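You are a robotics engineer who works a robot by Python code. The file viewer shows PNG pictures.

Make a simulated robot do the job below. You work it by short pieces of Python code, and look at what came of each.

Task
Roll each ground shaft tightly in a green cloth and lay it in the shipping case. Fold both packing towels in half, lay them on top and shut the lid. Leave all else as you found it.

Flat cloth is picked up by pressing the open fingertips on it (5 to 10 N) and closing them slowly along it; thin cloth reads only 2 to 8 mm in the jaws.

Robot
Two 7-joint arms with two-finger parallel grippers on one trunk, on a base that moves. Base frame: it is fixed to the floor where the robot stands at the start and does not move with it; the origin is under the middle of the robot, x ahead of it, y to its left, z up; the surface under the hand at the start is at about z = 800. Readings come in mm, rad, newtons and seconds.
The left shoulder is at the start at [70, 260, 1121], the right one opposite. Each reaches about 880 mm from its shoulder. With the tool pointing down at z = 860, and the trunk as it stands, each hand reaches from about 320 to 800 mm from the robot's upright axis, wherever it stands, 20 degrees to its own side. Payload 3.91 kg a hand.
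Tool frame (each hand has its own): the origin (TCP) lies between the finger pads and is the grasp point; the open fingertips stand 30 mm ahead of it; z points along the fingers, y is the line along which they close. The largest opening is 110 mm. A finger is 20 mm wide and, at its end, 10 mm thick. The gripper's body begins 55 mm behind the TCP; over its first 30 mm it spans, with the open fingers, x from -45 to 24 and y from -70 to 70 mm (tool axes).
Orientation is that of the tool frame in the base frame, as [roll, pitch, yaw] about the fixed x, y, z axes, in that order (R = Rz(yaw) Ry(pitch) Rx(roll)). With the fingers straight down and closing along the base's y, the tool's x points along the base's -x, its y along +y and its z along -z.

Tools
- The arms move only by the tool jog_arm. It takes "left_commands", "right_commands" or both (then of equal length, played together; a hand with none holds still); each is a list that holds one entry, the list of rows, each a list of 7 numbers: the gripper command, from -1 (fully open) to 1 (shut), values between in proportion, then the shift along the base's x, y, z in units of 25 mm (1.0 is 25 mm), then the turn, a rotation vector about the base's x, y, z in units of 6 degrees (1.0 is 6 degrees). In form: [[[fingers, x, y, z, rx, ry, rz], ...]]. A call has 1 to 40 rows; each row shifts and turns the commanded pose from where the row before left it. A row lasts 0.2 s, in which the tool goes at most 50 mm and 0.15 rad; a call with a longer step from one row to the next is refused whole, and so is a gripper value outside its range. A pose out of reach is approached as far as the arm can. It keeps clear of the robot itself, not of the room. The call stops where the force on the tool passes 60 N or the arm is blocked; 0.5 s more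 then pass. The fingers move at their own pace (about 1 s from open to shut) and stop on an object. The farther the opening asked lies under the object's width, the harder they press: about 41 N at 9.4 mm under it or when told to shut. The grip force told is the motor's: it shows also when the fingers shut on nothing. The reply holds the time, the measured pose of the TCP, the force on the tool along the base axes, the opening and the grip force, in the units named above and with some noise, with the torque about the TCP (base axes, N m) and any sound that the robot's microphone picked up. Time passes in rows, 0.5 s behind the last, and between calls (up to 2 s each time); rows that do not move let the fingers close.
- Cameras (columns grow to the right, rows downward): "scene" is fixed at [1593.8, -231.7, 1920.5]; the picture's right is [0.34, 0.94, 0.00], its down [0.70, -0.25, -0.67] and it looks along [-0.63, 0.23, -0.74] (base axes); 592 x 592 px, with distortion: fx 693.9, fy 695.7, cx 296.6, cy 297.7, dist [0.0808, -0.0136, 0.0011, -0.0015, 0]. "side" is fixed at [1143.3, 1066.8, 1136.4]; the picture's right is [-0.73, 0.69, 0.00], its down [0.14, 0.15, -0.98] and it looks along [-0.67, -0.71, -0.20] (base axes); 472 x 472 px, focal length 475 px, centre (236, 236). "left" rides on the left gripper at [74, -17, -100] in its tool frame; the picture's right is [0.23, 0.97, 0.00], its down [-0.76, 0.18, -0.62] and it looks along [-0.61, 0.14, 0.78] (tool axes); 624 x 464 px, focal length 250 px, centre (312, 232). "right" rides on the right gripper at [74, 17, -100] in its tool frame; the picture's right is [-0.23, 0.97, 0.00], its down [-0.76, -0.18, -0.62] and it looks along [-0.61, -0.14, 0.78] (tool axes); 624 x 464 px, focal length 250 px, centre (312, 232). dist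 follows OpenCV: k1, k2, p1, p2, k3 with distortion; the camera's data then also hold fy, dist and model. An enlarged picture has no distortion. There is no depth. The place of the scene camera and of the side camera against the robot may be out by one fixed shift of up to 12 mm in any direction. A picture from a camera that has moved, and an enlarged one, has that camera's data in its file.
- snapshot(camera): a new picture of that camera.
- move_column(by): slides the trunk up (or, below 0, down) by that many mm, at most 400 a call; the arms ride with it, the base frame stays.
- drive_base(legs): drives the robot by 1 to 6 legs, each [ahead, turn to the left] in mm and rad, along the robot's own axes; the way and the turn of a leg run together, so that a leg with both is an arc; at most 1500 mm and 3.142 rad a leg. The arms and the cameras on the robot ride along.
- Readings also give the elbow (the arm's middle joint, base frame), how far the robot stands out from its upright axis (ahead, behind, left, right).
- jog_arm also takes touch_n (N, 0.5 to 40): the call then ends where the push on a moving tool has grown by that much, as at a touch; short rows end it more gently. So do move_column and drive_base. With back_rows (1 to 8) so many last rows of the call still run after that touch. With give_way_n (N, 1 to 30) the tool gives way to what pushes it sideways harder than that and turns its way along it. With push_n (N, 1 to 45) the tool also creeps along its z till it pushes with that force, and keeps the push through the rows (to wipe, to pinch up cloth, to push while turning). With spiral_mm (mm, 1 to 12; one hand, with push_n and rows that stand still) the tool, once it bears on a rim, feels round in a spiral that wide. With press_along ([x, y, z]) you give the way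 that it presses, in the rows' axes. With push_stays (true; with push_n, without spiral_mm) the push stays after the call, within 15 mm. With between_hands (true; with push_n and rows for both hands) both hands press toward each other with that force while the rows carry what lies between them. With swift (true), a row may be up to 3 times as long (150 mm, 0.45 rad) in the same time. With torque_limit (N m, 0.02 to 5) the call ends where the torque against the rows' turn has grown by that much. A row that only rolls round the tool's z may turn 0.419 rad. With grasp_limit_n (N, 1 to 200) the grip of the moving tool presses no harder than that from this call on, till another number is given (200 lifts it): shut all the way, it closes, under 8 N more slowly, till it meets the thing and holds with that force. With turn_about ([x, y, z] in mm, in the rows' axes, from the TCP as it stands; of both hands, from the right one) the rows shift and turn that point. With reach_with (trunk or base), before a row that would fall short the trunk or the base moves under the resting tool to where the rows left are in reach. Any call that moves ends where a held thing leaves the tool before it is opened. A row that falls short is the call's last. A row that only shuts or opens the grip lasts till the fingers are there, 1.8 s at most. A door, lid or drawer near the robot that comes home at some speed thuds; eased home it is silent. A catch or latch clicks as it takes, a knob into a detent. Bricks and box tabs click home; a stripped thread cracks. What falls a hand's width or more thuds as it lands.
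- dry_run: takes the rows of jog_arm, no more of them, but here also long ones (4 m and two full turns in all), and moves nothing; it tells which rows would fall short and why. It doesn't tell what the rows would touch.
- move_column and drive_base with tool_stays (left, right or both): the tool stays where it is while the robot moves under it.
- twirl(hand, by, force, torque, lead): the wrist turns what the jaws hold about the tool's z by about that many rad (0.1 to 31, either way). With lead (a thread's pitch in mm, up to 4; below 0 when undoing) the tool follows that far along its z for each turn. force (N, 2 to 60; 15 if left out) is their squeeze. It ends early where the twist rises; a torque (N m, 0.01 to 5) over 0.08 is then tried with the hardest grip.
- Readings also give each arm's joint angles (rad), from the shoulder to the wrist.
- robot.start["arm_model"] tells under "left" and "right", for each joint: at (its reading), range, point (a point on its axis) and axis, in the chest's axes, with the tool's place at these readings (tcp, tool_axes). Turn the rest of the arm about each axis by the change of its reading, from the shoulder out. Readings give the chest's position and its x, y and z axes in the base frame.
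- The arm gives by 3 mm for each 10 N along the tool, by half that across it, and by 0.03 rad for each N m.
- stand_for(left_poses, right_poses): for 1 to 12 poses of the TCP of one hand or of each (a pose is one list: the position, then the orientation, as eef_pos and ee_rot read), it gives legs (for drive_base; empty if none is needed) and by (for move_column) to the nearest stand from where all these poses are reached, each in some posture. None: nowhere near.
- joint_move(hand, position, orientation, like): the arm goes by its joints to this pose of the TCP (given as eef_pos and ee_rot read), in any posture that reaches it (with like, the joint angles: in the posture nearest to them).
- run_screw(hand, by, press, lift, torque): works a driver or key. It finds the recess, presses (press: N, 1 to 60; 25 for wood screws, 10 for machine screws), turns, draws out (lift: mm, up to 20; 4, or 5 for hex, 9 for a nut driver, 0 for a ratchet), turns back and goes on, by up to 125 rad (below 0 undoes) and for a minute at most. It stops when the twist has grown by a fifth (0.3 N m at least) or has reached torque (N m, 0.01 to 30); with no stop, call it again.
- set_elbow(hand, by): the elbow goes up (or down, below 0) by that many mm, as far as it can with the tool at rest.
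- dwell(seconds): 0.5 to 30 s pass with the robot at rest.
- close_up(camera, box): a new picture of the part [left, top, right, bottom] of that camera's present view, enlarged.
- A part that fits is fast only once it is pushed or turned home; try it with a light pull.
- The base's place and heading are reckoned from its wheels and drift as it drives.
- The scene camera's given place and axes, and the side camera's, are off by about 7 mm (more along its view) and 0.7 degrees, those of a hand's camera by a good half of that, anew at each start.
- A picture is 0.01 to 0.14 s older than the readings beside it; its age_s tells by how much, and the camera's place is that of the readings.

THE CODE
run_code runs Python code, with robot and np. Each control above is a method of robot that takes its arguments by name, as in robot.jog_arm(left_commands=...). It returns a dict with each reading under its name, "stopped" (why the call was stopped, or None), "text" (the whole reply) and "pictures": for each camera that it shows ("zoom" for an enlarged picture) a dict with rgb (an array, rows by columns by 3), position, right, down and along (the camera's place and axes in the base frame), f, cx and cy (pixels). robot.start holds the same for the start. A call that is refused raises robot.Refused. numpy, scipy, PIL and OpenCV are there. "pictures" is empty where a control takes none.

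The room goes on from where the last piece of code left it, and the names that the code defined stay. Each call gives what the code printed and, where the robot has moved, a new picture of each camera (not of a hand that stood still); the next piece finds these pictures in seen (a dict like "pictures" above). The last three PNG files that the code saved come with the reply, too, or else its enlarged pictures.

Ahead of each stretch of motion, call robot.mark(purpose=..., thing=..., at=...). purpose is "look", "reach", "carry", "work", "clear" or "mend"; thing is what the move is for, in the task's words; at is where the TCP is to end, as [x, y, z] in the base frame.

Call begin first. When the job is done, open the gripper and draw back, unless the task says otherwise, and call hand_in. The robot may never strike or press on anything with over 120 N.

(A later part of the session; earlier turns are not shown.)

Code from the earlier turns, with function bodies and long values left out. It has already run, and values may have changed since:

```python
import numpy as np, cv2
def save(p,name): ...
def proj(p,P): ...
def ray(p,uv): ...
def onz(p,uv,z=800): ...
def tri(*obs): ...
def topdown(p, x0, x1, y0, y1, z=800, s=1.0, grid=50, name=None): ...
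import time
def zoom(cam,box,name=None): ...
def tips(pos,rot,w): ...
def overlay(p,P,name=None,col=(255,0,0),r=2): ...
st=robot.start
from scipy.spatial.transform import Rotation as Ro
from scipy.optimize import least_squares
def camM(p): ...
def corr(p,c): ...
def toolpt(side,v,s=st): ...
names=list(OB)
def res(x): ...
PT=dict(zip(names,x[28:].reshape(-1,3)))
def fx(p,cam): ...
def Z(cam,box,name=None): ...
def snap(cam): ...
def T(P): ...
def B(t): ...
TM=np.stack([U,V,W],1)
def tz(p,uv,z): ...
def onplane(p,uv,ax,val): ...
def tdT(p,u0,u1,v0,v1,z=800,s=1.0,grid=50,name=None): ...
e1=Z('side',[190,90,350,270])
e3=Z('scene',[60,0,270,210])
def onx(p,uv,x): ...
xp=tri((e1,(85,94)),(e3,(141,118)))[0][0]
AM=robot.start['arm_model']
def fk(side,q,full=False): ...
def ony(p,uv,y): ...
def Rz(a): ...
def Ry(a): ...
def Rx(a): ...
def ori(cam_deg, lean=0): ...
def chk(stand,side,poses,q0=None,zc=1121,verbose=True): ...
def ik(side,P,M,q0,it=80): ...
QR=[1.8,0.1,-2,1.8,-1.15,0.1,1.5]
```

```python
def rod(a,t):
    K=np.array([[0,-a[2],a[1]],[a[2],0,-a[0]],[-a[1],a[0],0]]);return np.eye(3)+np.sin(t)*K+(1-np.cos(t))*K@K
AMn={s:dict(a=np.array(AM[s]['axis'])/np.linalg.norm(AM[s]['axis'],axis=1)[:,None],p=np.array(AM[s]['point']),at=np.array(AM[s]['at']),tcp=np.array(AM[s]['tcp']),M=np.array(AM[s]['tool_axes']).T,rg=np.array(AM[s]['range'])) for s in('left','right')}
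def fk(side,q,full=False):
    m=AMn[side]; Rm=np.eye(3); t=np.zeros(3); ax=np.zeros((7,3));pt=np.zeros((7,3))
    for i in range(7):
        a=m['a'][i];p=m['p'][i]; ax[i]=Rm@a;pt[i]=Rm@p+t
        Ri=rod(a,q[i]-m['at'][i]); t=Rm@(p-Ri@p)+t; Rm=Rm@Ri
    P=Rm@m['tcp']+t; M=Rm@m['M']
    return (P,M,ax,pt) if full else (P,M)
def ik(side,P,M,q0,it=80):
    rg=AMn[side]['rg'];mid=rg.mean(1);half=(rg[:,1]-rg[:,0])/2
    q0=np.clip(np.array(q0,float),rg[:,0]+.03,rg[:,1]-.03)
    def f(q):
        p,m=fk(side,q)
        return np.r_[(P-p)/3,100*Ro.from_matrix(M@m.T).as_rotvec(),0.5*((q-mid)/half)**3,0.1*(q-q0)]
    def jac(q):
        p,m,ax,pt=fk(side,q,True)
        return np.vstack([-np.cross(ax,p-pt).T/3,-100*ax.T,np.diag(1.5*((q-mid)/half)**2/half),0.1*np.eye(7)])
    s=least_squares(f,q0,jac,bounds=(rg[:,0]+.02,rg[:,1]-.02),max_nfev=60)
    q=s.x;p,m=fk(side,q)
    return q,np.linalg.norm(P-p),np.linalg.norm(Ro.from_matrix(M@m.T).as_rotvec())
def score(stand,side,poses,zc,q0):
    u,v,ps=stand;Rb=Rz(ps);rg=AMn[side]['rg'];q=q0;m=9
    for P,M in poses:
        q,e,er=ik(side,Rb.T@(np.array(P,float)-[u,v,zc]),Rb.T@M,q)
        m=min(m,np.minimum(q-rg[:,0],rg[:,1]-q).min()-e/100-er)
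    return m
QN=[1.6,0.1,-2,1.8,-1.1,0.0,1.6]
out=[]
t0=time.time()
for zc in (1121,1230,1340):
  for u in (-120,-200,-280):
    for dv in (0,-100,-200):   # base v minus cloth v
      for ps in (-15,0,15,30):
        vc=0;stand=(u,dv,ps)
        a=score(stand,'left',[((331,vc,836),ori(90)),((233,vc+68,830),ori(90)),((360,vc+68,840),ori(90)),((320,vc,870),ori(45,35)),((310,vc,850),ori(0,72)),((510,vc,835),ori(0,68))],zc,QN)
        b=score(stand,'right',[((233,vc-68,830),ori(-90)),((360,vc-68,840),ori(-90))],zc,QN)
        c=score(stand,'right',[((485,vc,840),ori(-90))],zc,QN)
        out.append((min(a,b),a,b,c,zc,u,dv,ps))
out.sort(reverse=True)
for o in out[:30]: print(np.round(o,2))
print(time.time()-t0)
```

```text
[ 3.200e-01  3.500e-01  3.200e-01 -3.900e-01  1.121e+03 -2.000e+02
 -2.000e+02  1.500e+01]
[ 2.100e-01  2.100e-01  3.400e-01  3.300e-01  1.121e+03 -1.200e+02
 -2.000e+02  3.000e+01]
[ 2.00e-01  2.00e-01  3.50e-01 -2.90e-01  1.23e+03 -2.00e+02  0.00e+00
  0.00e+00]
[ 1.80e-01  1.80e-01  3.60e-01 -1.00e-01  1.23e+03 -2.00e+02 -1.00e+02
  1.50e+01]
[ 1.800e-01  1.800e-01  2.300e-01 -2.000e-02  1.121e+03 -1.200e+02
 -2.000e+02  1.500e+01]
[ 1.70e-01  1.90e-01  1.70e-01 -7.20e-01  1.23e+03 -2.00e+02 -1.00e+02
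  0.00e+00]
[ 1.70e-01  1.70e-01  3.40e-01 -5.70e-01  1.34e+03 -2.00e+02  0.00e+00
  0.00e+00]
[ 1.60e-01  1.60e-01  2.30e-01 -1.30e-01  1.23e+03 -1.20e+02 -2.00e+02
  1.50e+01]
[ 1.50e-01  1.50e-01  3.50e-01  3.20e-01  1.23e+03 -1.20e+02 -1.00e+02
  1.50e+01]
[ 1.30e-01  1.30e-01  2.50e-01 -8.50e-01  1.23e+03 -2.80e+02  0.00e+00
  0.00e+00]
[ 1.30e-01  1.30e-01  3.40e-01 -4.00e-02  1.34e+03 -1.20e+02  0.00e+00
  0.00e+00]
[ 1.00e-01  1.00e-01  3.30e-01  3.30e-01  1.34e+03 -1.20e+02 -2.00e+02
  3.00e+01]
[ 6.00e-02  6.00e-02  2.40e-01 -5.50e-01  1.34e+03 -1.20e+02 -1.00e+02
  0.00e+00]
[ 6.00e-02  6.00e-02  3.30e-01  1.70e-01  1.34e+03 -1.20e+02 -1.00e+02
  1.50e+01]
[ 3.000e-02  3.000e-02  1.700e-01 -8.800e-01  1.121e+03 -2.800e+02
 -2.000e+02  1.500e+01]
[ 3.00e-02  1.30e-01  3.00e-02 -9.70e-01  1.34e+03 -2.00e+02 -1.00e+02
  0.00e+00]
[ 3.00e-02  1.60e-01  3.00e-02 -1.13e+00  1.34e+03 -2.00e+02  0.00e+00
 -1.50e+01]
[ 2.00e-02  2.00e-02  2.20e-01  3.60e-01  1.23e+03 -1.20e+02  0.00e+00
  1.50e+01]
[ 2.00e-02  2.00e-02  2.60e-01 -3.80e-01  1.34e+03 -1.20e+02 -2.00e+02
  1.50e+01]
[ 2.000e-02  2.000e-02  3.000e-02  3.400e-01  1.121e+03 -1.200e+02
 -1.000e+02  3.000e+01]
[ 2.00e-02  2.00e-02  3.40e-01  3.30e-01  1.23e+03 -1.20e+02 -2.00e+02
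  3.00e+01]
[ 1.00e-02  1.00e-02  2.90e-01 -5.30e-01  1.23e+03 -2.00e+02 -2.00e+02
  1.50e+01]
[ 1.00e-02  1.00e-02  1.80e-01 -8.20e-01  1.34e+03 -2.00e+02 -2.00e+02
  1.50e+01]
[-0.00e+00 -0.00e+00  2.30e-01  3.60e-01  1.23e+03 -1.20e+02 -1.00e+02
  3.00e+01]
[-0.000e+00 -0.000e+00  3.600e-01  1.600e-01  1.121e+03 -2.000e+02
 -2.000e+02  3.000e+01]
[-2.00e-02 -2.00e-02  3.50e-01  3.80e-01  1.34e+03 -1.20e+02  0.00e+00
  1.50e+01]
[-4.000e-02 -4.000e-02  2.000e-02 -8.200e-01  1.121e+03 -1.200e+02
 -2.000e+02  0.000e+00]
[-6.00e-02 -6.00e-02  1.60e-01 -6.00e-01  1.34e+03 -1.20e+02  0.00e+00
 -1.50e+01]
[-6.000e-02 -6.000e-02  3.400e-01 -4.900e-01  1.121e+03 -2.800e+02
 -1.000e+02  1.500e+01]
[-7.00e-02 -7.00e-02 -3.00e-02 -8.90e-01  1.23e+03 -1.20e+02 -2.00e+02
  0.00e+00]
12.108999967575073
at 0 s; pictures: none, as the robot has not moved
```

```python
np.set_printoptions(suppress=True,linewidth=160)
vc=-196
for back in (150,185,220):
    stand=(3-back*np.cos(np.radians(18.4)),4+back*np.sin(np.radians(18.4)),-18.4)
    print(np.round(stand))
    chk(stand,'right',[((233,vc-68,830),ori(-90)),((360,vc-68,840),ori(-90)),((320,vc,870),ori(-45,35)),((310,vc,850),ori(0,72)),((510,vc,835),ori(0,68)),((485,vc,840),ori(-90))],q0=QN)
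    chk(stand,'left',[((576,324,1030),ori(90)),((576,324,858),ori(90)),((331,vc,836),ori(90)),((233,vc+68,830),ori(90)),((360,vc+68,840),ori(90))],q0=QN)
```

```text
[-139.   51.  -18.]
r [ 233 -264  830] err 0 0.00 [ 1.84  0.42 -2.09  2.06 -1.1   0.04  1.26] margin 0.37 elbow [ 134. -450. 1202.]
r [ 360 -264  840] err 0 0.00 [ 1.82  0.22 -2.11  1.5  -1.1   0.27  0.95] margin 0.36 elbow [ 176. -388. 1197.]
r [ 320 -196  870] err 0 0.00 [ 1.84  0.28 -2.03  2.16 -1.07 -0.6   0.7 ] margin 0.35 elbow [ 164. -405. 1205.]
r [ 310 -196  850] err 0 0.00 [ 1.52  0.28 -2.15  2.25 -1.06 -1.65 -0.05] margin 0.26 elbow [ 171. -409. 1086.]
r [ 510 -196  835] err 0 0.00 [ 1.27  0.34 -1.79  1.56  0.06 -0.91 -1.53] margin 0.74 elbow [ 144. -421. 1006.]
r [ 485 -196  840] err 0 0.00 [ 1.28 -0.25  0.02  0.32 -1.16 -1.66 -0.5 ] margin 0.16 elbow [ 216. -245. 1045.]
l [ 576  324 1030] err 0 0.00 [ 2.23  0.58 -2.54  1.1  -1.32  0.73  0.66] margin 0.02 elbow [ 329.  374. 1300.]
l [576 324 858] err 0 0.00 [ 1.85  0.74 -2.22  1.17 -1.22  0.36  0.75] margin 0.25 elbow [ 359.  410. 1184.]
l [ 331 -196  836] err 0 0.00 [ 1.76 -0.31 -2.03  1.16 -1.16  0.37  1.82] margin 0.09 elbow [ 295.   32. 1174.]
l [ 233 -128  830] err 0 0.00 [ 1.8  -0.18 -1.95  1.76 -1.11  0.15  2.25] margin 0.22 elbow [ 319.   70. 1194.]
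l [ 360 -128  840] err 0 0.00 [ 1.8  -0.11 -2.04  1.4  -1.12  0.31  1.84] margin 0.29 elbow [ 335.   95. 1192.]
[-173.   62.  -18.]
r [ 233 -264  830] err 0 0.00 [ 1.83  0.4  -2.09  1.92 -1.1   0.09  1.15] margin 0.37 elbow [ 106. -434. 1199.]
r [ 360 -264  840] err 0 0.00 [ 1.79  0.16 -2.13  1.3  -1.12  0.35  0.83] margin 0.35 elbow [ 153. -358. 1188.]
r [ 320 -196  870] err 0 0.00 [ 1.78  0.32 -1.97  2.03 -1.05 -0.56  0.53] margin 0.42 elbow [ 126. -409. 1187.]
r [ 310 -196  850] err 0 0.00 [ 1.71  0.05 -2.43  2.14 -1.12 -1.55  0.37] margin 0.14 elbow [ 171. -327. 1149.]
r [ 510 -196  835] err 0 0.00 [ 1.25  0.31 -1.73  1.42  0.01 -0.81 -1.55] margin 0.71 elbow [ 117. -398. 1001.]
r [ 485 -196  840] err 0 0.00 [ 1.24 -0.28 -0.05  0.4  -0.46 -1.67 -1.15] margin 0.12 elbow [ 181. -218. 1034.]
l [ 576  324 1030] err 1 0.00 [ 2.08  0.45 -2.55  0.73 -1.45  0.84  0.43] margin 0.02 elbow [ 324.  329. 1267.]
l [576 324 858] err 0 0.00 [ 1.79  0.62 -2.26  0.91 -1.22  0.48  0.64] margin 0.24 elbow [ 342.  375. 1173.]
l [ 331 -196  836] err 0 0.00 [ 1.74 -0.37 -2.11  0.94 -1.16  0.48  1.68] margin 0.03 elbow [ 249.   27. 1164.]
l [ 233 -128  830] err 0 0.00 [ 1.79 -0.18 -1.97  1.63 -1.12  0.19  2.13] margin 0.22 elbow [ 289.   83. 1190.]
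l [ 360 -128  840] err 0 0.00 [ 1.78 -0.15 -2.08  1.21 -1.13  0.38  1.71] margin 0.25 elbow [ 296.   93. 1183.]
[-206.   73.  -18.]
r [ 233 -264  830] err 0 0.00 [ 1.82  0.37 -2.1   1.77 -1.1   0.15  1.05] margin 0.36 elbow [  80. -414. 1196.]
r [ 360 -264  840] err 0 0.00 [ 1.76  0.09 -2.17  1.06 -1.14  0.44  0.7 ] margin 0.33 elbow [ 133. -321. 1175.]
r [ 320 -196  870] err 0 0.00 [ 1.74  0.35 -1.91  1.9  -1.02 -0.51  0.37] margin 0.44 elbow [  91. -406. 1171.]
r [ 310 -196  850] err 8 0.03 [ 1.72 -0.11 -2.55  2.03 -1.45 -1.49  0.86] margin 0.02 elbow [ 152. -259. 1150.]
r [ 510 -196  835] err 0 0.00 [ 1.28  0.25 -1.75  1.25 -0.02 -0.69 -1.5 ] margin 0.65 elbow [  97. -369. 1010.]
r [ 485 -196  840] err 16 0.03 [ 1.35 -0.31 -0.07  0.18  0.   -1.51 -1.57] margin 0.09 elbow [ 155. -196. 1072.]
l [ 576  324 1030] err 15 0.05 [ 2.01  0.39 -2.55  0.58 -1.45  0.86  0.38] margin 0.02 elbow [ 300.  315. 1248.]
l [576 324 858] err 0 0.00 [ 1.72  0.43 -2.49  0.58 -1.14  0.78  0.58] margin 0.08 elbow [ 320.  320. 1150.]
l [ 331 -196  836] err 9 0.03 [ 1.71 -0.38 -2.15  0.79 -1.16  0.52  1.57] margin 0.02 elbow [ 214.   34. 1153.]
l [ 233 -128  830] err 0 0.00 [ 1.78 -0.18 -2.    1.49 -1.12  0.24  2.01] margin 0.22 elbow [ 255.   92. 1186.]
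l [ 360 -128  840] err 0 0.00 [ 1.75 -0.22 -2.14  0.98 -1.14  0.48  1.57] margin 0.18 elbow [ 251.   83. 1170.]
at 0 s; pictures: none, as the robot has not moved
```

```python
from scipy.spatial.transform import Slerp
cur=dict(robot.start)
GR=TM.T.copy(); Gt=np.zeros(3)      # table = GR@base + Gt
def T(P): return np.asarray(P,float)@GR.T+Gt
def Td(d): return np.asarray(d,float)@GR.T
def B(t): return (np.asarray(t,float)-Gt)@GR
def Bd(d): return np.asarray(d,float)@GR
def pose(side,s=None):
    s=s or cur
    return T(s[side+'_eef_pos']), GR@Ro.from_euler('xyz',s[side+'_ee_rot']).as_matrix()
def stand(s=None):
    s=s or cur; x,y,h=s['robot x, y, heading']; p=T([x,y,0]); d=Td([np.cos(h),np.sin(h),0]); return np.array([p[0],p[1],np.degrees(np.arctan2(d[1],d[0]))])
def gcmd(w): return float(np.clip(1-2*w/110,-1,1))
GRIP={'left':110.,'right':110.}
def show(r=None,sides=('left','right')):
    r=r or cur
    print('t',r.get('time'),'stopped:',r.get('stopped'),'stand',stand(r).round(1),'chest z',r['chest position'][2])
    for s in sides:
        P,M=pose(s,r)
        print(' ',s,P.round(1),'x',M[:,0].round(2),'z',M[:,2].round(2),'w',r[s+'_width'],'gf',r[s+'_finger_force'],'F',Td(r[s+'_wrist_force']).round(1),'Mo',Td(r[s+'_moment']).round(2),'q',np.round(r[s+'_joint angles'],2))
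    known=set(robot.start.keys())
    ex={k:v for k,v in r.items() if k not in known}
    if ex: print('  extra',ex)
def upd(r):
    global cur
    cur=r; return r
def dense(side,wps,start=None):
    # wps: list of (pos, M or None, grip or None, blend)
    P0,M0=start or pose(side)
    Ps=[np.array(P0,float)];Ms=[M0];gs=[GRIP[side]];bl=[0]
    for w in wps:
        w=list(w)+[None]*(4-len(w))
        Ps.append(np.array(w[0],float) if w[0] is not None else Ps[-1]);Ms.append(w[1] if w[1] is not None else Ms[-1]);gs.append(w[2] if w[2] is not None else gs[-1]);bl.append(w[3] or 0)
    n=len(Ps); sl=Slerp(np.arange(n),Ro.from_matrix(np.array(Ms)))
    t=np.linspace(0,n-1,(n-1)*200+1)
    P=np.stack([np.interp(t,np.arange(n),np.array(Ps)[:,k]) for k in range(3)],1)
    for i in range(1,n-1):
        if bl[i]>0:
            l0=np.linalg.norm(Ps[i]-Ps[i-1]);l1=np.linalg.norm(Ps[i+1]-Ps[i])
            if l0<1e-6 or l1<1e-6: continue
            f0=min(.5,bl[i]/l0);f1=min(.5,bl[i]/l1)
            A=Ps[i]+(Ps[i-1]-Ps[i])*f0;C=Ps[i]+(Ps[i+1]-Ps[i])*f1
            m=(t>=i-f0)&(t<=i+f1); tt=t[m]; s=np.where(tt<i,.5*(tt-(i-f0))/f0,.5+.5*(tt-i)/f1)[:,None]
            P[m]=(1-s)**2*A+2*s*(1-s)*Ps[i]+s*s*C
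    return P,sl(t),np.interp(t,np.arange(n),gs)
def cost(D,v,w):
    P,Rr,g=D
    dp=np.linalg.norm(np.diff(P,axis=0),axis=1);da=(Rr[1:]*Rr[:-1].inv()).magnitude()
    return np.r_[0,np.cumsum(np.maximum(np.maximum(dp/v,da/w),1e-7))]
def prof(n,e0,e1):
    k=np.arange(n)+.5; s=np.ones(n)
    if e0: s=np.minimum(s,(k+.3)/(e0+.3))
    if e1: s=np.minimum(s,(n-k+.3)/(e1+.3))
    return np.r_[0,np.cumsum(s)]
def nrows(c,e0,e1):
    n=1
    while prof(n,e0,e1)[-1]<c: n+=1
    return n
def torows(P,Rr,g):
    rows=[]
    for i in range(1,len(P)):
        d=Bd(P[i]-P[i-1])/25; rv=Bd((Rr[i]*Rr[i-1].inv()).as_rotvec())/np.radians(6)
        rows.append([gcmd(g[i])]+[float(x) for x in d]+[float(x) for x in rv])
    return rows
def plan(left=None,right=None,v=42,w=0.135,ease=(2,2),n=None,starts={},hold=0):
    D={s:dense(s,x,starts.get(s)) for s,x in(('left',left),('right',right)) if x}
    C={s:cost(D[s],v,w) for s in D}
    N=n or max(nrows(C[s][-1],*ease) for s in D)
    pr=prof(N,*ease);pr/=pr[-1]; out={}
    for s in D:
        idx=np.interp(pr*C[s][-1],C[s],np.arange(len(C[s])))
        P=np.stack([np.interp(idx,np.arange(len(C[s])),D[s][0][:,k]) for k in range(3)],1)
        Rr=Slerp(np.arange(len(C[s])),D[s][1])(np.clip(idx,0,len(C[s])-1)); g=np.interp(idx,np.arange(len(C[s])),D[s][2])
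        rows=torows(P,Rr,g); rows+=[[rows[-1][0]]+[0]*6]*hold
        out[s+'_commands']=[rows]
    return out
def dry(pl):
    r=robot.dry_run(**pl); print('dry:',len(list(pl.values())[0][0]),'rows;',r['text']); return 'every row is in reach' in r['text']
def run(pl,check=True,**kw):
    if check and not dry(pl): raise RuntimeError('dry run failed')
    r=upd(robot.jog_arm(**pl,**kw))
    for k,v in pl.items(): GRIP[k.split('_')[0]]=(1-v[0][-1][0])*55
    show(r,[k.split('_')[0] for k in pl]); return r
def mark(purpose,thing,at): robot.mark(purpose=purpose,thing=thing,at=[float(x) for x in B(at)])
def euler(M): return [float(x) for x in Ro.from_matrix(GR.T@M).as_euler('xyz')]
def tcam(p):
    q=dict(p); q['position']=T(p['position'])
    for k in('right','down','along'): q[k]=Td(p[k])
    return q
def fixedT(p):
    q=dict(p)
    for k in('position','right','down','along'): q[k]=p[k]@TM
    return q
def cam(name,box=None,fn=None):
    p=Z(name,box,fn) if box is not None else snap(name)
    return fixedT(p) if name in('scene','side') else tcam(p)
for ps in (-18.4,-22,-25):
    s_=(-139,48,ps)
    print(ps,score(s_,'right',[((233,vc-68,830),ori(-90)),((360,vc-68,840),ori(-90)),((320,vc,870),ori(-45,35)),((310,vc,850),ori(0,72)),((510,vc,835),ori(0,68))],1121,QN),score(s_,'left',[((576,324,960),ori(90)),((576,324,858),ori(90)),((331,vc,900),ori(90)),((331,vc,836),ori(90))],1121,QN))
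mark('reach','ground shaft',(576,324,858))
r=upd(robot.drive_base(legs=[[-150,0]])); show(r)
```

```text
-18.4 0.26180245807453645 0.10372090882242699
-22 0.3150721960966018 0.14934078920438937
-25 0.24070897090137064 0.11922024003374236
t 2.1 stopped: None stand [-142.2   45.8  -18.6] chest z 1121.1
  left [ 247.5  586.7 1007.4] x [-0.95  0.32  0.  ] z [-0. -0. -1.] w 109.9 gf 0.0 F [ 0.5  0.  -0.3] Mo [0.   0.07 0.01] q [2.28 0.4  1.41 2.06 1.1  0.49 2.08]
  right [ 307.1  -50.6 1071.3] x [-0.95  0.32  0.  ] z [-0. -0. -1.] w 109.9 gf 0.0 F [ 0.   0.  -0.1] Mo [ 0.01 -0.01  0.01] q [ 2.55 -0.22 -2.25  1.64 -0.54  0.89 -2.71]
at 2 s; pictures: scene, right, left, side
```

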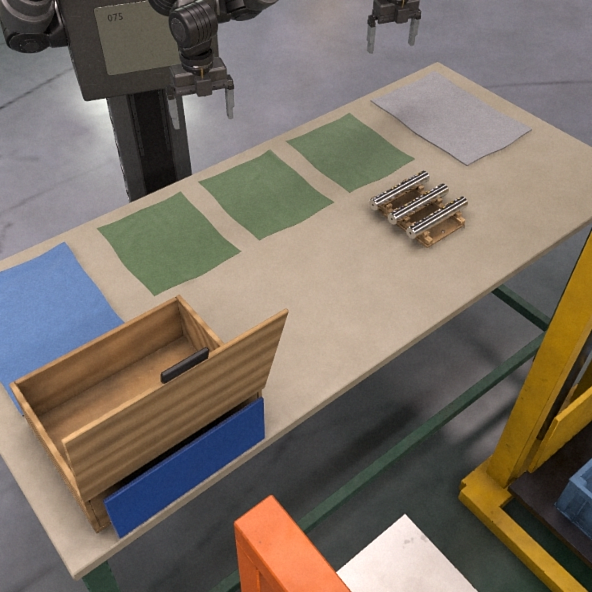

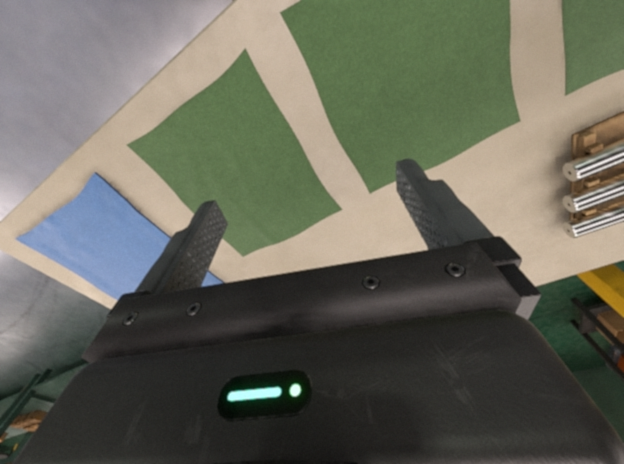

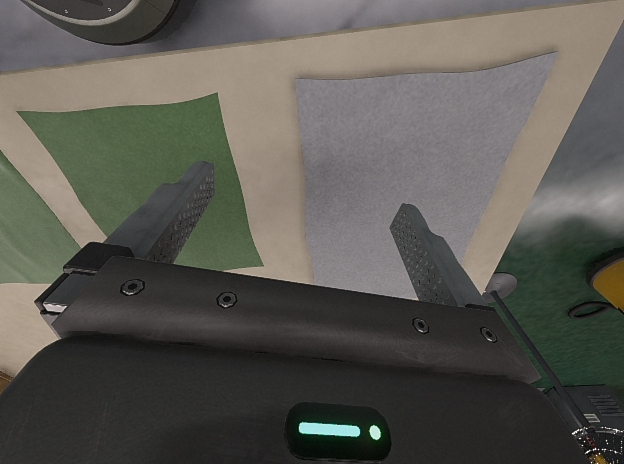

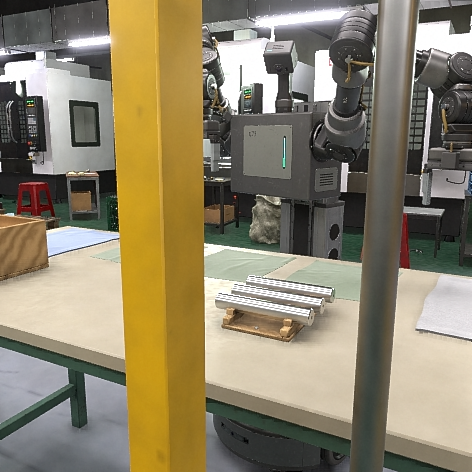

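```python
PTT={n:PT[n]@TM for n in names}
pr_=tcam(fx(seen['right'],'right')); pl_=tcam(fx(seen['left'],'left'))
for n,uv in [('cRnr',(127,145)),('cRfr',(243,256)),('cRfl',(342,209)),('cMfr',(370,193)),('cMfl',(521,121)),('bnl',(96,173))]: print(n,(onz(pr_,uv,PTT[n][2])-PTT[n]).round(1))
for n,uv in [('cLnr',(17,111)),('cLnl',(218,93)),('cLfl',(263,266)),('gnr',(296,80))]: print(n,(onz(pl_,uv,PTT[n][2])-PTT[n]).round(1))
print('cRnl',onz(pr_,(245,48),801),'cMnr',onz(pr_,(280,12),801),'bnr',onz(pr_,(17,239),805),'gnl',onz(pl_,(559,52),805))
topdown(pr_,150,750,-750,450,z=801,s=1.2,grid=50,name='a.png')
u,v,ps=stand(); q,e,er=ik('left',Rz(ps).T@(np.array([576,324.5,965])-[u,v,1121]),Rz(ps).T@ori(90),QN); print(q,e,er)
q0=np.array(cur['left_joint angles'])
for s in np.linspace(0,1,9):
    p,m,ax,pt=fk('left',q0+(q-q0)*s,True); print((Rz(ps)@p+[u,v,1121]).round(),(Rz(ps)@pt[3]+[u,v,1121]).round())
```

```text
cRnr [-1.   1.2  0. ]
cRfr [-3.8  1.8  0. ]
cRfl [-3.2 -0.8  0. ]
cMfr [-2.2  0.5  0. ]
cMfl [-1.2 -0.4  0. ]
bnl [-1.   2.3  0. ]
cLnr [-0.4 -1.   0. ]
cLnl [-0.2  0.4  0. ]
cLfl [-1.1 -2.2  0. ]
gnr [-0.2  0.5  0. ]
cRnl [211.644895   -79.91300137 801.        ] cMnr [207.19952206 -24.59595115 801.        ] bnr [ 209.68837325 -644.63898602  805.        ] gnl [208.01793035 834.98564838 805.        ]
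[ 2.10331254  0.67822903 -2.41139081  1.1513931  -1.29334543  0.56591427  0.70316137] 0.007210931774348205 3.501846188689796e-05
[ 245.  585. 1008.] [ 302.  356. 1344.]
[  86.  715. 1179.] [ 297.  364. 1347.]
[ -48.  669. 1423.] [ 296.  366. 1348.]
[ -72.  457. 1629.] [ 299.  364. 1345.]
[  47.  181. 1696.] [ 306.  361. 1337.]
[ 263.  -22. 1588.] [ 316.  360. 1323.]
[ 475.  -56. 1358.] [ 327.  364. 1303.]
[ 592.   86. 1115.] [ 335.  374. 1280.]
[576. 324. 965.] [ 340.  391. 1258.]
at 2 s; pictures: a.png
```

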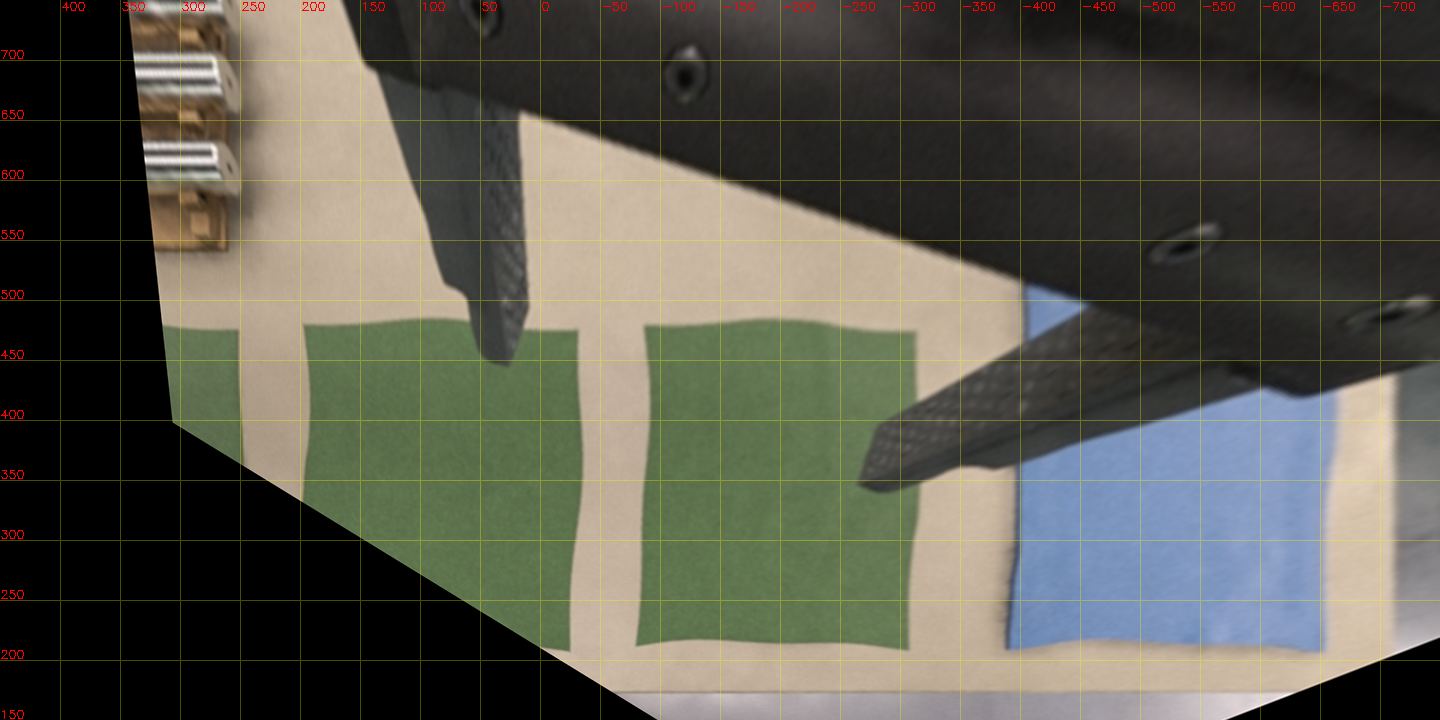

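```python
mark('reach','ground shaft',(576,324.5,965))
try:
    r=upd(robot.joint_move(hand='left',position=[float(x) for x in B((576,324.5,965))],orientation=euler(ori(90)),like=[float(x) for x in q])); show(r); print(r['text'])
except robot.Refused as e: print('refused',e)
```

```text
refused it found no way there; nothing moved
at 2 s; pictures: scene, side
```

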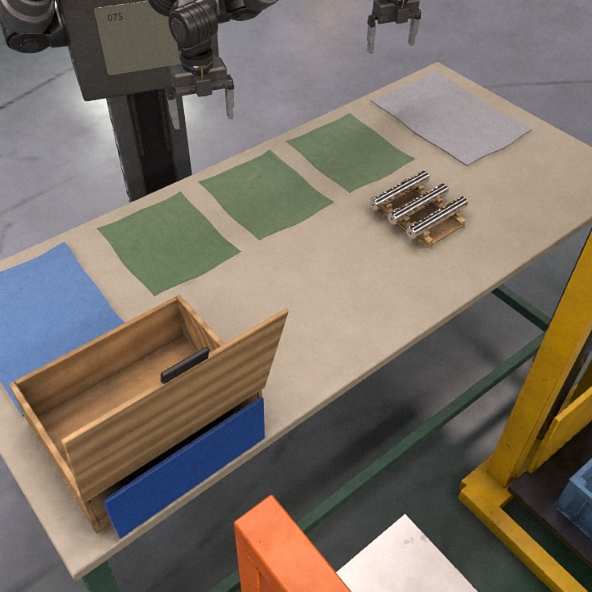

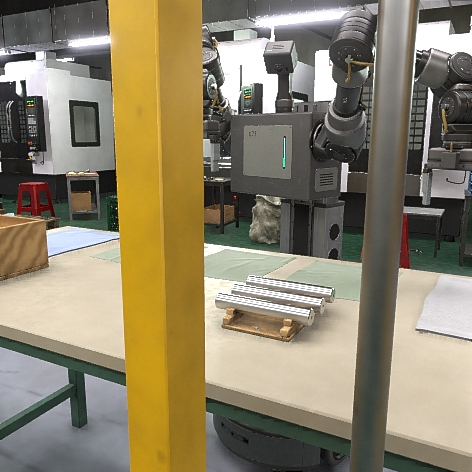

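```python
pl=plan(left=[((576,324.5,930),ori(90),52,60),((576,324.5,858),None,52)]); dry(pl)
def longrows(side,wps):
    P0,M0=pose(side); Ps=[P0]+[np.array(w[0],float) for w in wps]; Ms=[M0]+[w[1] for w in wps]
    return {side+'_commands':[torows(np.array(Ps),Ro.from_matrix(np.array(Ms)),[GRIP[side]]*len(Ps))]}
dry(longrows('left',[((576,324.5,930),ori(90)),((576,324.5,858),ori(90)),((576,324.5,900),ori(90)),((331,-196,880),ori(90)),((331,-196,836),ori(90)),((233,-128,870),ori(90)),((233,-128,830),ori(90))]))
u,v,ps=stand();Rb=Rz(ps);O=np.array([u,v,1121.])
def seg(side,qa,qb,n=15):
    Pa=fk(side,qa)[0];Pb=fk(side,qb)[0];dev=0;zmin=1e9;el=1e9
    for s in np.linspace(0,1,n):
        p,m,ax,pt=fk(side,qa+(qb-qa)*s,True); t=np.clip((p-Pa)@(Pb-Pa)/max((Pb-Pa)@(Pb-Pa),1e-9),0,1)
        dev=max(dev,np.linalg.norm(p-Pa-t*(Pb-Pa)));zmin=min(zmin,p[2]-min(Pa[2],Pb[2]));el=min(el,pt[3][2])
    return dev,zmin,el+1121
# family of postures at the pose above the shaft
def ikfix(side,P,M,q0,j,val):
    rg=AMn[side]['rg']
    def f(q):
        p,m=fk(side,q); return np.r_[(P-p)/3,100*Ro.from_matrix(M@m.T).as_rotvec(),50*(q[j]-val),0.05*(q-q0)]
    s=least_squares(f,np.clip(q0,rg[:,0]+.03,rg[:,1]-.03),bounds=(rg[:,0]+.02,rg[:,1]-.02),max_nfev=80); p,m=fk(side,s.x)
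    return s.x,np.linalg.norm(P-p),np.linalg.norm(Ro.from_matrix(M@m.T).as_rotvec())
for z in (930,):
    qq=q.copy()
    for j3 in np.arange(-2.3,2.4,0.3):
        qq,e,er=ikfix('left',Rb.T@(np.array([576,324.5,z])-O),Rb.T@ori(90),qq,2,j3)
        print(z,qq.round(2),round(e),round(er,2),np.round(seg('left',q0,qq)))
```

```text
dry: 14 rows; every row is in reach
dry: 7 rows; left hand would fall short: row 4, 5, 6, 7 (row 4: the arm would meet the robot's body; short by 348.0 mm and 0.0 rad; the last pose is in reach with the trunk moved by 150.0 mm; with reach_with the robot looks for a place from which the rows are in reach)
930 [ 2.01  0.72 -2.3   1.15 -1.31  0.47  0.7 ] 0 0.0 [ 822.    0. 1229.]
930 [ 1.91  0.78 -2.04  1.13 -1.45  0.31  0.64] 3 0.02 [ 811.    0. 1204.]
930 [ 1.84  0.85 -1.88  1.2  -1.45  0.19  0.67] 15 0.09 [ 799.    0. 1183.]
930 [ 1.73  0.92 -1.7   1.25 -1.45  0.09  0.66] 26 0.16 [ 781.    0. 1158.]
930 [ 1.59  0.98 -1.48  1.3  -1.45 -0.02  0.64] 38 0.23 [ 757.    0. 1129.]
930 [ 1.42  1.03 -1.24  1.35 -1.45 -0.11  0.61] 49 0.3 [ 725.    0. 1098.]
930 [ 1.23  1.07 -0.99  1.42 -1.45 -0.2   0.57] 60 0.37 [ 690.    0. 1069.]
930 [ 1.03  1.1  -0.74  1.49 -1.45 -0.26  0.54] 69 0.43 [ 654.   -0. 1043.]
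930 [ 0.83  1.12 -0.5   1.58 -1.45 -0.29  0.52] 80 0.49 [ 619.    0. 1022.]
930 [ 0.62  1.16 -0.27  1.69 -1.45 -0.28  0.53] 96 0.53 [ 583.    0. 1010.]
930 [-1.08  2.45  0.7   1.19 -1.2   0.54  0.77] 0 0.0 [ 596.    0. 1069.]
930 [-1.13  2.37  0.93  1.21 -1.36  0.39  0.71] 10 0.02 [ 591.    0. 1060.]
930 [-1.13  2.31  1.06  1.29 -1.44  0.3   0.73] 28 0.05 [ 584.    0. 1055.]
930 [-1.13  2.25  1.13  1.36 -1.45  0.25  0.77] 36 0.09 [ 578.    0. 1051.]
930 [-1.13  2.21  1.18  1.42 -1.45  0.22  0.79] 43 0.13 [ 573.    0. 1046.]
930 [-1.13  2.17  1.22  1.47 -1.45  0.2   0.81] 50 0.17 [ 569.    0. 1042.]
at 2 s; pictures: scene, side
```

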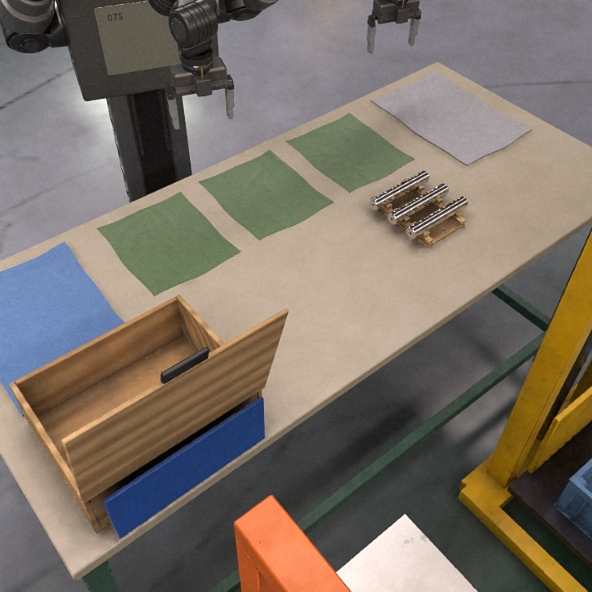

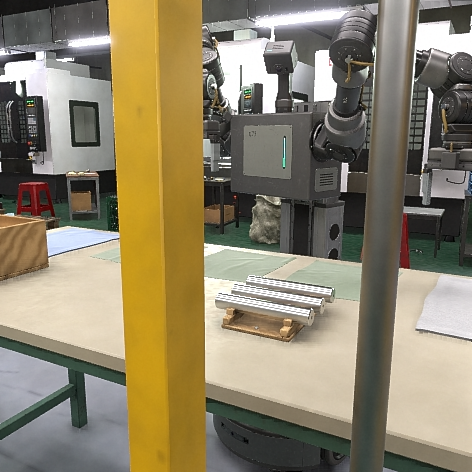

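```python
from scipy.optimize import minimize
q1,e,er=ik('left',Rb.T@(np.array([576,324.5,945])-O),Rb.T@ori(90),QN)
rgL=AMn['left']['rg']
def seg2(side,qa,qb,n=11):
    Ps=[];lo=1e9
    for s in np.linspace(0,1,n):
        p,m,ax,pt=fk(side,qa+(qb-qa)*s,True);Ps.append(p);lo=min(lo,pt[3:,2].min()-60,p[2]-60)
    Ps=np.array(Ps);Pa,Pb=Ps[0],Ps[-1]
    t=np.clip((Ps-Pa)@(Pb-Pa)/max((Pb-Pa)@(Pb-Pa),1e-9),0,1)
    return np.linalg.norm(Ps-Pa-t[:,None]*(Pb-Pa),axis=1).max(),Ps[:,2].min()-min(Pa[2],Pb[2]),lo+1121,np.linalg.norm(np.diff(Ps,axis=0),axis=1).sum(),Ps
def obj(x):
    qs=[q0]+list(x.reshape(-1,7))+[q1];c=0
    for a,b in zip(qs[:-1],qs[1:]):
        dev,zm,lo,Ln,Ps=seg2('left',a,b)
        c+=Ln+60*np.linalg.norm(b-a)+20*max(0,dev-170)+20*max(0,-35-zm)+20*max(0,880-lo)
    return c
rng=np.random.default_rng(0);sols=[]
for k in range(8):
    x0=np.array([1.4,0.6,0,0.5,0,0,1.0])+rng.normal(0,0.35,7); x0=np.clip(x0,rgL[:,0]+.2,rgL[:,1]-.2)
    s=minimize(obj,x0,method='Powell',bounds=list(zip(rgL[:,0]+.2,rgL[:,1]-.2)),options=dict(maxfev=1500))
    sols.append((s.fun,s.x))
sols.sort(key=lambda a:a[0])
for f,xq in sols[:4]:
    p,m=fk('left',xq)
    print(round(f),xq.round(2),(Rb@p+O).round(),(Rb@m[:,2]).round(2),np.round(seg2('left',q0,xq)[:4]),np.round(seg2('left',xq,q1)[:4]))
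```

```text
2498 [ 1.13  1.85  0.23  0.23 -1.27  1.81  1.36] [ 122.  810. 1415.] [-0.06 -0.4   0.91] [182.   0. 948. 836.] [170.   0. 885. 972.]
3142 [ 2.28  2.37 -0.5   1.62 -1.27  1.81  1.31] [ -76.  571. 1257.] [ 0.09 -0.94  0.33] [170.   0. 912. 969.] [211.   0. 885. 933.]
3199 [ 1.32  2.06  0.27  0.23 -1.23  0.24  1.36] [ 147.  965. 1332.] [0.86 0.35 0.38] [ 179.    0.  948. 1034.] [ 198.    0.  885. 1013.]
4089 [0.61 1.6  0.28 0.23 0.22 0.3  1.46] [ 318. 1052. 1311.] [0.39 0.74 0.55] [170.   0. 948. 802.] [ 249.  -12.  873. 1163.]
at 2 s; pictures: none, as the robot has not moved
```

```python
Pg=Rb.T@(np.array([576,324.5,900])-O);Mg=Rb.T@ori(90)
def obj2(x,j3max=-0.9):
    qs=[q0]+list(x.reshape(-1,7));c=0
    for a,b in zip(qs[:-1],qs[1:]):
        dev,zm,lo,Ln,Ps=seg2('left',a,b,9)
        c+=Ln+40*np.linalg.norm(b-a)+0.3*max(0,dev-160)**2+0.3*max(0,-30-zm)**2+0.3*max(0,890-lo)**2
    p,m=fk('left',qs[-1])
    c+=np.linalg.norm(p-Pg)+150*Ro.from_matrix(Mg@m.T).magnitude()+3000*max(0,qs[-1][2]-j3max)**2
    return c
for nv in (1,2):
  sols=[]
  for k in range(5):
    seeds=[]
    for j3,Pv,ln in ([(-0.9,(600,400,980),50)] if nv==1 else [(0.2,(550,500,1000),50),(-1.1,(590,350,970),35)]):
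        qq,e,er=ikfix('left',Rb.T@(np.array(Pv)-O),Rb.T@ori(90,ln),np.array([1,0.4,j3,1.0,-0.3,-0.8,0.5]),2,j3); seeds.append(qq)
    x0=np.concatenate(seeds)+rng.normal(0,0.15*(k>0),7*nv)
    lo_=np.tile(rgL[:,0]+.15,nv);hi_=np.tile(rgL[:,1]-.15,nv)
    s=minimize(obj2,np.clip(x0,lo_,hi_),method='L-BFGS-B',bounds=list(zip(lo_,hi_)),options=dict(maxiter=120))
    sols.append((s.fun,s.x))
  sols.sort(key=lambda a:a[0])
  for f,x_ in sols[:2]:
    print('nv',nv,round(f));qa=q0
    for xq in x_.reshape(-1,7):
        p,m=fk('left',xq); print('   ',xq.round(2),(Rb@p+O).round(),(Rb@m[:,2]).round(2),(Rb@m[:,0]).round(2),np.round(seg2('left',qa,xq)[:4]));qa=xq
  globals()['sol%d'%nv]=sols
```

```text
nv 1 1439
    [ 2.46  0.58 -0.85  2.36  1.32  1.77 -0.91] [  10.  287. 1258.] [-0. -0. -1.] [-0.  1.  0.] [163.   0. 948. 603.]
nv 1 1689
    [ 2.82  1.74 -0.87  2.36  1.32  1.86  2.85] [ -15.  393. 1180.] [ 0.31 -0.82 -0.48] [0.85 0.02 0.53] [162.   0. 948. 596.]
nv 2 1152
    [ 1.47  0.7   1.98  0.68  1.32 -1.42 -0.15] [668. 522. 962.] [ 0.89 -0.45  0.07] [-0.11 -0.08  0.99] [120. -12. 889. 523.]
    [ 1.33  0.45 -0.87  0.37  1.32 -1.86 -2.63] [646. 440. 951.] [ 0.03  0.62 -0.78] [-0.14  0.78  0.61] [  6.  -2. 889.  91.]
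nv 2 1153
    [ 1.47  0.69  1.99  0.68  1.32 -1.42  0.17] [671. 514. 962.] [ 0.88 -0.46  0.07] [0.04 0.21 0.98] [122. -12. 889. 529.]
    [ 1.34  0.44 -0.87  0.36  1.32 -1.86 -2.62] [647. 433. 951.] [ 0.03  0.62 -0.78] [-0.14  0.78  0.61] [  6.  -2. 889.  91.]
at 2 s; pictures: none, as the robot has not moved
```

```python
def seg3(side,qa,qb,n=9):
    Ps=[];Ms=[];lo=1e9
    for s in np.linspace(0,1,n):
        p,m,ax,pt=fk(side,qa+(qb-qa)*s,True);Ps.append(p);Ms.append(m);lo=min(lo,pt[3:,2].min()-60,p[2]-60)
    Ps=np.array(Ps);Pa,Pb=Ps[0],Ps[-1]
    t=np.clip((Ps-Pa)@(Pb-Pa)/max((Pb-Pa)@(Pb-Pa),1e-9),0,1)
    an=sum(np.arccos(np.clip((np.trace(a@b.T)-1)/2,-1,1-1e-9)) for a,b in zip(Ms[:-1],Ms[1:]))
    return np.linalg.norm(Ps-Pa-t[:,None]*(Pb-Pa),axis=1).max(),Ps[:,2].min()-min(Pa[2],Pb[2]),lo+1121,np.linalg.norm(np.diff(Ps,axis=0),axis=1).sum(),an
def obj3(x):
    qs=[q0]+list(x.reshape(-1,7))+[q1];c=0
    for a,b in zip(qs[:-1],qs[1:]):
        dev,zm,lo,Ln,an=seg3('left',a,b)
        c+=Ln+120*an+20*np.linalg.norm(b-a)+0.3*max(0,dev-160)**2+0.3*max(0,-30-zm)**2+0.3*max(0,880-lo)**2
    return c
SOL={}
for nv in (1,2,3):
  sols=[]
  for k in range(3):
    seeds=[]
    for j3 in {1:[0],2:[0.8,-0.9],3:[1.2,0,-1.2]}[nv]:
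        qq,e,er=ikfix('left',Rb.T@(np.array((680,420,1000))-O),Rb.T@ori(90,55),np.array([1.3,0.4,j3,0.7,0.6*np.sin(j3),-0.6*np.cos(j3),0.5]),2,j3); seeds.append(qq)
    x0=np.concatenate(seeds)+rng.normal(0,0.15*(k>0),7*nv)
    lo_=np.tile(rgL[:,0]+.15,nv);hi_=np.tile(rgL[:,1]-.15,nv)
    s=minimize(obj3,np.clip(x0,lo_,hi_),method='L-BFGS-B',bounds=list(zip(lo_,hi_)),options=dict(maxiter=100))
    sols.append((s.fun,s.x))
  sols.sort(key=lambda a:a[0]);SOL[nv]=sols
  for f,x_ in sols[:2]:
    print('nv',nv,round(f));qa=q0
    for xq in list(x_.reshape(-1,7))+[q1]:
        p,m=fk('left',xq); print('   ',xq.round(2),(Rb@p+O).round(),(Rb@m[:,2]).round(2),(Rb@m[:,0]).round(2),np.round(seg3('left',qa,xq),1));qa=xq
```

```text
nv 1 2602
    [ 0.11  1.26  2.32  0.26 -1.32 -1.09  0.66] [410. 844. 969.] [ 0.95 -0.08 -0.29] [-0.23 -0.82 -0.52] [161.1  -1.4 879.2 640.4   4.6]
    [ 2.06  0.7  -2.37  1.16 -1.28  0.52  0.71] [576. 324. 945.] [ 0. -0. -1.] [-0.  1. -0.] [160.3  -5.1 879.9 871.6   2.8]
nv 1 2602
    [ 0.11  1.26  2.32  0.26 -1.32 -1.09  0.66] [410. 844. 969.] [ 0.95 -0.08 -0.29] [-0.23 -0.82 -0.52] [161.   -1.4 879.2 640.4   4.6]
    [ 2.06  0.7  -2.37  1.16 -1.28  0.52  0.71] [576. 324. 945.] [ 0. -0. -1.] [-0.  1. -0.] [160.3  -5.1 879.9 871.6   2.8]
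nv 2 2245
    [ 1.2   0.91  1.68  0.58  1.32 -1.86  1.02] [562. 647. 941.] [ 0.9  -0.44  0.01] [0.33 0.68 0.65] [111.6  -0.5 879.8 462.8   2.7]
    [ 1.27  0.74 -0.96  0.55 -1.32 -1.86  1.62] [606. 568. 941.] [-0.01  0.98 -0.18] [-0.96 -0.06 -0.29] [ 21.8  -0.7 879.8 106.6   4.2]
    [ 2.06  0.7  -2.37  1.16 -1.28  0.52  0.71] [576. 324. 945.] [ 0. -0. -1.] [-0.  1. -0.] [120.   -1.3 879.2 369.7   2.3]
nv 2 2275
    [ 0.71  0.79  1.31  1.43  1.32 -1.86  1.11] [399. 778. 940.] [ 0.83  0.22 -0.51] [0.45 0.26 0.85] [ 54.9   0.  879.9 317.9   2.6]
    [ 1.25  0.74 -0.78  0.8  -1.32 -1.86  2.03] [648. 505. 968.] [ 0.21  0.93 -0.31] [-0.65 -0.1  -0.75] [ 59.6   0.  879.9 406.3   3.4]
    [ 2.06  0.7  -2.37  1.16 -1.28  0.52  0.71] [576. 324. 945.] [ 0. -0. -1.] [-0.  1. -0.] [117.7  -6.9 878.1 331.7   2.5]
nv 3 2046
    [ 1.25  0.47  1.69  1.68  1.32 -1.86  0.49] [487. 648. 949.] [ 0.98  0.2  -0.  ] [-0.03  0.18  0.98] [ 49.8   0.  889.4 299.7   2.7]
    [ 1.12  1.02  1.56  0.18 -1.32 -1.86  0.79] [558. 597. 940.] [ 0.49 -0.59 -0.64] [-0.85 -0.48 -0.21] [ 65.3   0.  880.2 170.1   2.7]
    [ 1.69  0.8  -1.71  0.19 -1.32  0.63  0.96] [667. 444. 945.] [ 0.41 -0.44 -0.8 ] [-0.78  0.28 -0.55] [ 36.2  -0.5 879.7 247.7   1. ]
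    [ 2.06  0.7  -2.37  1.16 -1.28  0.52  0.71] [576. 324. 945.] [ 0. -0. -1.] [-0.  1. -0.] [ 44.2   0.  884.8 181.4   1.3]
nv 3 2047
    [ 1.27  0.49  1.71  1.62  1.32 -1.86  0.59] [498. 649. 950.] [0.99 0.16 0.01] [-0.06  0.31  0.95] [ 51.5   0.  887.4 309.7   2.6]
    [ 1.12  1.02  1.56  0.18 -1.32 -1.86  0.86] [560. 594. 940.] [ 0.49 -0.6  -0.64] [-0.84 -0.52 -0.15] [ 63.    0.  880.  162.2   2.7]
    [ 1.69  0.8  -1.71  0.19 -1.32  0.64  0.95] [668. 440. 945.] [ 0.4  -0.44 -0.8 ] [-0.78  0.29 -0.56] [ 37.   -0.5 879.5 249.    1.1]
    [ 2.06  0.7  -2.37  1.16 -1.28  0.52  0.71] [576. 324. 945.] [ 0. -0. -1.] [-0.  1. -0.] [ 43.7   0.  884.6 178.    1.3]
at 2 s; pictures: none, as the robot has not moved
```

```python
for Pv,ln in [((640,420,990),50),((680,380,980),50),((620,380,960),35)]:
    print(Pv,ln)
    qq=np.array([1.9,0.2,2.0,1.0,0.9,0.2,1.2]);fam=[]
    for j3 in np.arange(2.2,-2.3,-0.44):
        qq,e,er=ikfix('left',Rb.T@(np.array(Pv)-O),Rb.T@ori(90,ln),qq,2,j3); fam.append(qq)
        print('  ',qq.round(2),round(e),round(er,2),(Rb@fk('left',qq,True)[3][3]+O).round(),np.round(seg3('left',q0,qq),1),np.round(seg3('left',qq,q1),1))
```

```text
(640, 420, 990) 50
   [ 2.14  0.19  2.2   1.63  0.75 -0.35  1.62] 0 0.0 [ 339.  259. 1304.] [ 63.1  -9.7 920.3 453.    1.5] [ 929.5    0.   885.  2680.5    6.6]
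   [ 1.85  0.05  1.76  1.57  1.12 -0.56  1.88] 0 0.0 [ 367.  200. 1221.] [ 82.1   0.  930.  469.    1.5] [ 873.8    0.   885.  2436.1    6.6]
   [ 1.56  0.04  1.32  1.51  1.42 -0.82  2.1 ] 0 0.0 [ 378.  191. 1127.] [116.7   0.  930.  507.7   1.6] [ 791.2    0.   885.  2141.7    6.7]
   [ 1.28  0.09  0.91  1.43  1.45 -1.13  2.51] 20 0.05 [ 371.  210. 1032.] [174.3   0.  921.9 608.1   1.8] [ 682.1    0.   885.  1791.5    6.6]
   [ 1.    0.3   0.44  1.44  1.45 -1.56  2.98] 15 0.04 [347. 286. 953.] [246.6   0.  892.7 749.5   2.3] [ 535.8    0.   885.  1366.8    6.6]
   [ 1.    0.36  0.35  1.4   1.45 -1.64  2.98] 17 0.1 [347. 307. 957.] [264.2   0.  896.6 787.2   2.5] [ 510.     0.   885.  1290.2    6.5]
   [ 1.03  0.44  0.23  1.31  1.45 -1.74  2.98] 26 0.19 [351. 333. 973.] [289.    0.  913.  838.7   2.6] [ 476.5    0.   885.  1199.7    6.5]
   [ 1.13  0.57  0.02  1.12  1.45 -1.92  2.98] 45 0.33 [ 358.  367. 1014.] [329.3   0.  948.2 918.7   2.8] [ 417.1    0.   885.  1085.3    6.5]
   [ 1.26  0.61 -0.17  0.94  1.45 -1.99  2.98] 63 0.42 [ 366.  373. 1056.] [359.2   0.  948.2 982.5   3. ] [ 381.6    0.   885.  1045.     6.4]
   [ 1.37  0.61 -0.32  0.79  1.45 -1.99  2.98] 78 0.5 [ 373.  365. 1088.] [ 378.5    0.   948.2 1027.5    3. ] [ 365.5    0.   885.  1037.6    6.3]
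   [ 1.46  0.59 -0.46  0.67  1.45 -1.99  2.98] 90 0.58 [ 377.  356. 1113.] [ 393.1    0.   948.2 1064.8    3.1] [ 354.4    0.   885.  1033.5    6.3]
(680, 380, 980) 50
   [ 2.04  0.11  2.2   1.49  0.7  -0.33  1.82] 0 0.0 [ 351.  222. 1275.] [ 80.6  -0.  920.  517.2   1.5] [ 911.4    0.   885.  2615.4    6.6]
   [ 1.79 -0.02  1.76  1.44  1.   -0.53  2.11] 0 0.0 [ 366.  173. 1198.] [106.9   0.  920.  542.8   1.6] [ 857.3    0.   885.  2377.1    6.6]
   [ 1.53 -0.04  1.32  1.39  1.22 -0.79  2.38] 0 0.0 [ 372.  164. 1114.] [146.4   0.  920.  592.6   1.7] [ 780.4    0.   885.  2090.8    6.6]
   [ 1.29  0.04  0.88  1.35  1.37 -1.09  2.66] 0 0.0 [ 368.  191. 1035.] [195.7   0.  920.  672.1   1.9] [ 681.3    0.   885.  1762.9    6.6]
   [ 1.09  0.2   0.46  1.35  1.44 -1.41  2.98] 6 0.01 [357. 244. 976.] [250.6   0.  916.4 779.5   2.3] [ 569.3    0.   885.  1431.9    6.6]
   [ 1.07  0.25  0.36  1.34  1.45 -1.5   2.98] 9 0.09 [356. 264. 972.] [266.7   0.  911.5 812.9   2.4] [ 537.9    0.   885.  1349.8    6.5]
   [ 1.07  0.32  0.25  1.28  1.45 -1.59  2.98] 16 0.19 [358. 287. 977.] [287.4   0.  917.  856.    2.5] [ 499.9    0.   885.  1262.2    6.5]
   [ 1.12  0.42  0.1   1.17  1.45 -1.74  2.98] 31 0.31 [364. 317. 999.] [318.4   0.  939.4 917.9   2.7] [ 446.8    0.   885.  1156.8    6.4]
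   [ 1.26  0.55 -0.18  0.95  1.45 -1.99  2.98] 59 0.46 [ 371.  352. 1050.] [ 367.     0.   948.2 1012.4    3. ] [ 373.1    0.   885.  1038.2    6.4]
   [ 1.34  0.55 -0.31  0.83  1.45 -1.99  2.98] 71 0.53 [ 376.  346. 1076.] [ 385.5    0.   948.2 1054.3    3.1] [ 358.2    0.   885.  1025.4    6.3]
   [ 1.42  0.54 -0.44  0.73  1.45 -1.99  2.98] 82 0.61 [ 380.  338. 1098.] [ 400.7    0.   948.2 1090.8    3.1] [ 346.7    0.   885.  1015.5    6.2]
(620, 380, 960) 35
   [ 2.11  0.1   2.2   1.6   0.76 -0.09  1.73] 0 0.0 [ 340.  223. 1297.] [ 60.5   0.  900.  452.7   1.4] [ 931.3    0.   885.  2685.4    6.5]
   [ 1.84 -0.02  1.76  1.53  1.17 -0.29  1.96] 0 0.0 [ 362.  175. 1218.] [ 83.2   0.  900.  471.9   1.4] [ 880.3    0.   885.  2476.5    6.6]
   [ 1.6  -0.03  1.37  1.46  1.45 -0.52  2.13] 4 0.02 [ 371.  165. 1140.] [115.3   0.  898.8 511.2   1.5] [ 813.9    0.   885.  2240.2    6.6]
   [ 1.4  -0.03  1.09  1.36  1.45 -0.73  2.42] 32 0.1 [ 369.  165. 1073.] [157.    0.  886.6 591.4   1.6] [ 745.     0.   885.  2010.3    6.5]
   [ 1.08  0.26  0.44  1.18  1.45 -1.44  2.98] 62 0.09 [357. 266. 975.] [268.7   0.  872.8 813.9   2.3] [ 542.2    0.   872.8 1395.     6.6]
   [ 1.07  0.37  0.28  1.11  1.45 -1.64  2.98] 60 0.15 [358. 303. 980.] [298.5   0.  883.1 871.9   2.5] [ 494.5    0.   883.1 1257.7    6.5]
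   [ 1.16  0.5   0.04  0.92  1.45 -1.87  2.98] 61 0.26 [ 365.  341. 1018.] [343.3   0.  905.1 958.2   2.8] [ 440.4    0.   885.  1124.     6.5]
   [ 1.29  0.54 -0.18  0.72  1.45 -1.99  2.98] 67 0.35 [ 374.  348. 1062.] [ 378.6    0.   927.8 1030.7    3. ] [ 401.2    0.   885.  1074.5    6.4]
   [ 1.4   0.53 -0.32  0.56  1.45 -1.99  2.98] 74 0.42 [ 380.  336. 1095.] [ 397.6    0.   944.9 1074.2    3.1] [ 390.3    0.   885.  1074.2    6.4]
   [ 1.48  0.5  -0.45  0.44  1.45 -1.99  2.98] 81 0.48 [ 383.  324. 1118.] [ 410.9    0.   948.2 1108.7    3.2] [ 382.9    0.   885.  1072.4    6.3]
   [ 1.53  0.48 -0.56  0.35  1.45 -1.99  2.98] 89 0.55 [ 384.  311. 1135.] [ 420.2    0.   948.2 1137.     3.2] [ 376.7    0.   885.  1067.5    6.2]
at 2 s; pictures: none, as the robot has not moved
```

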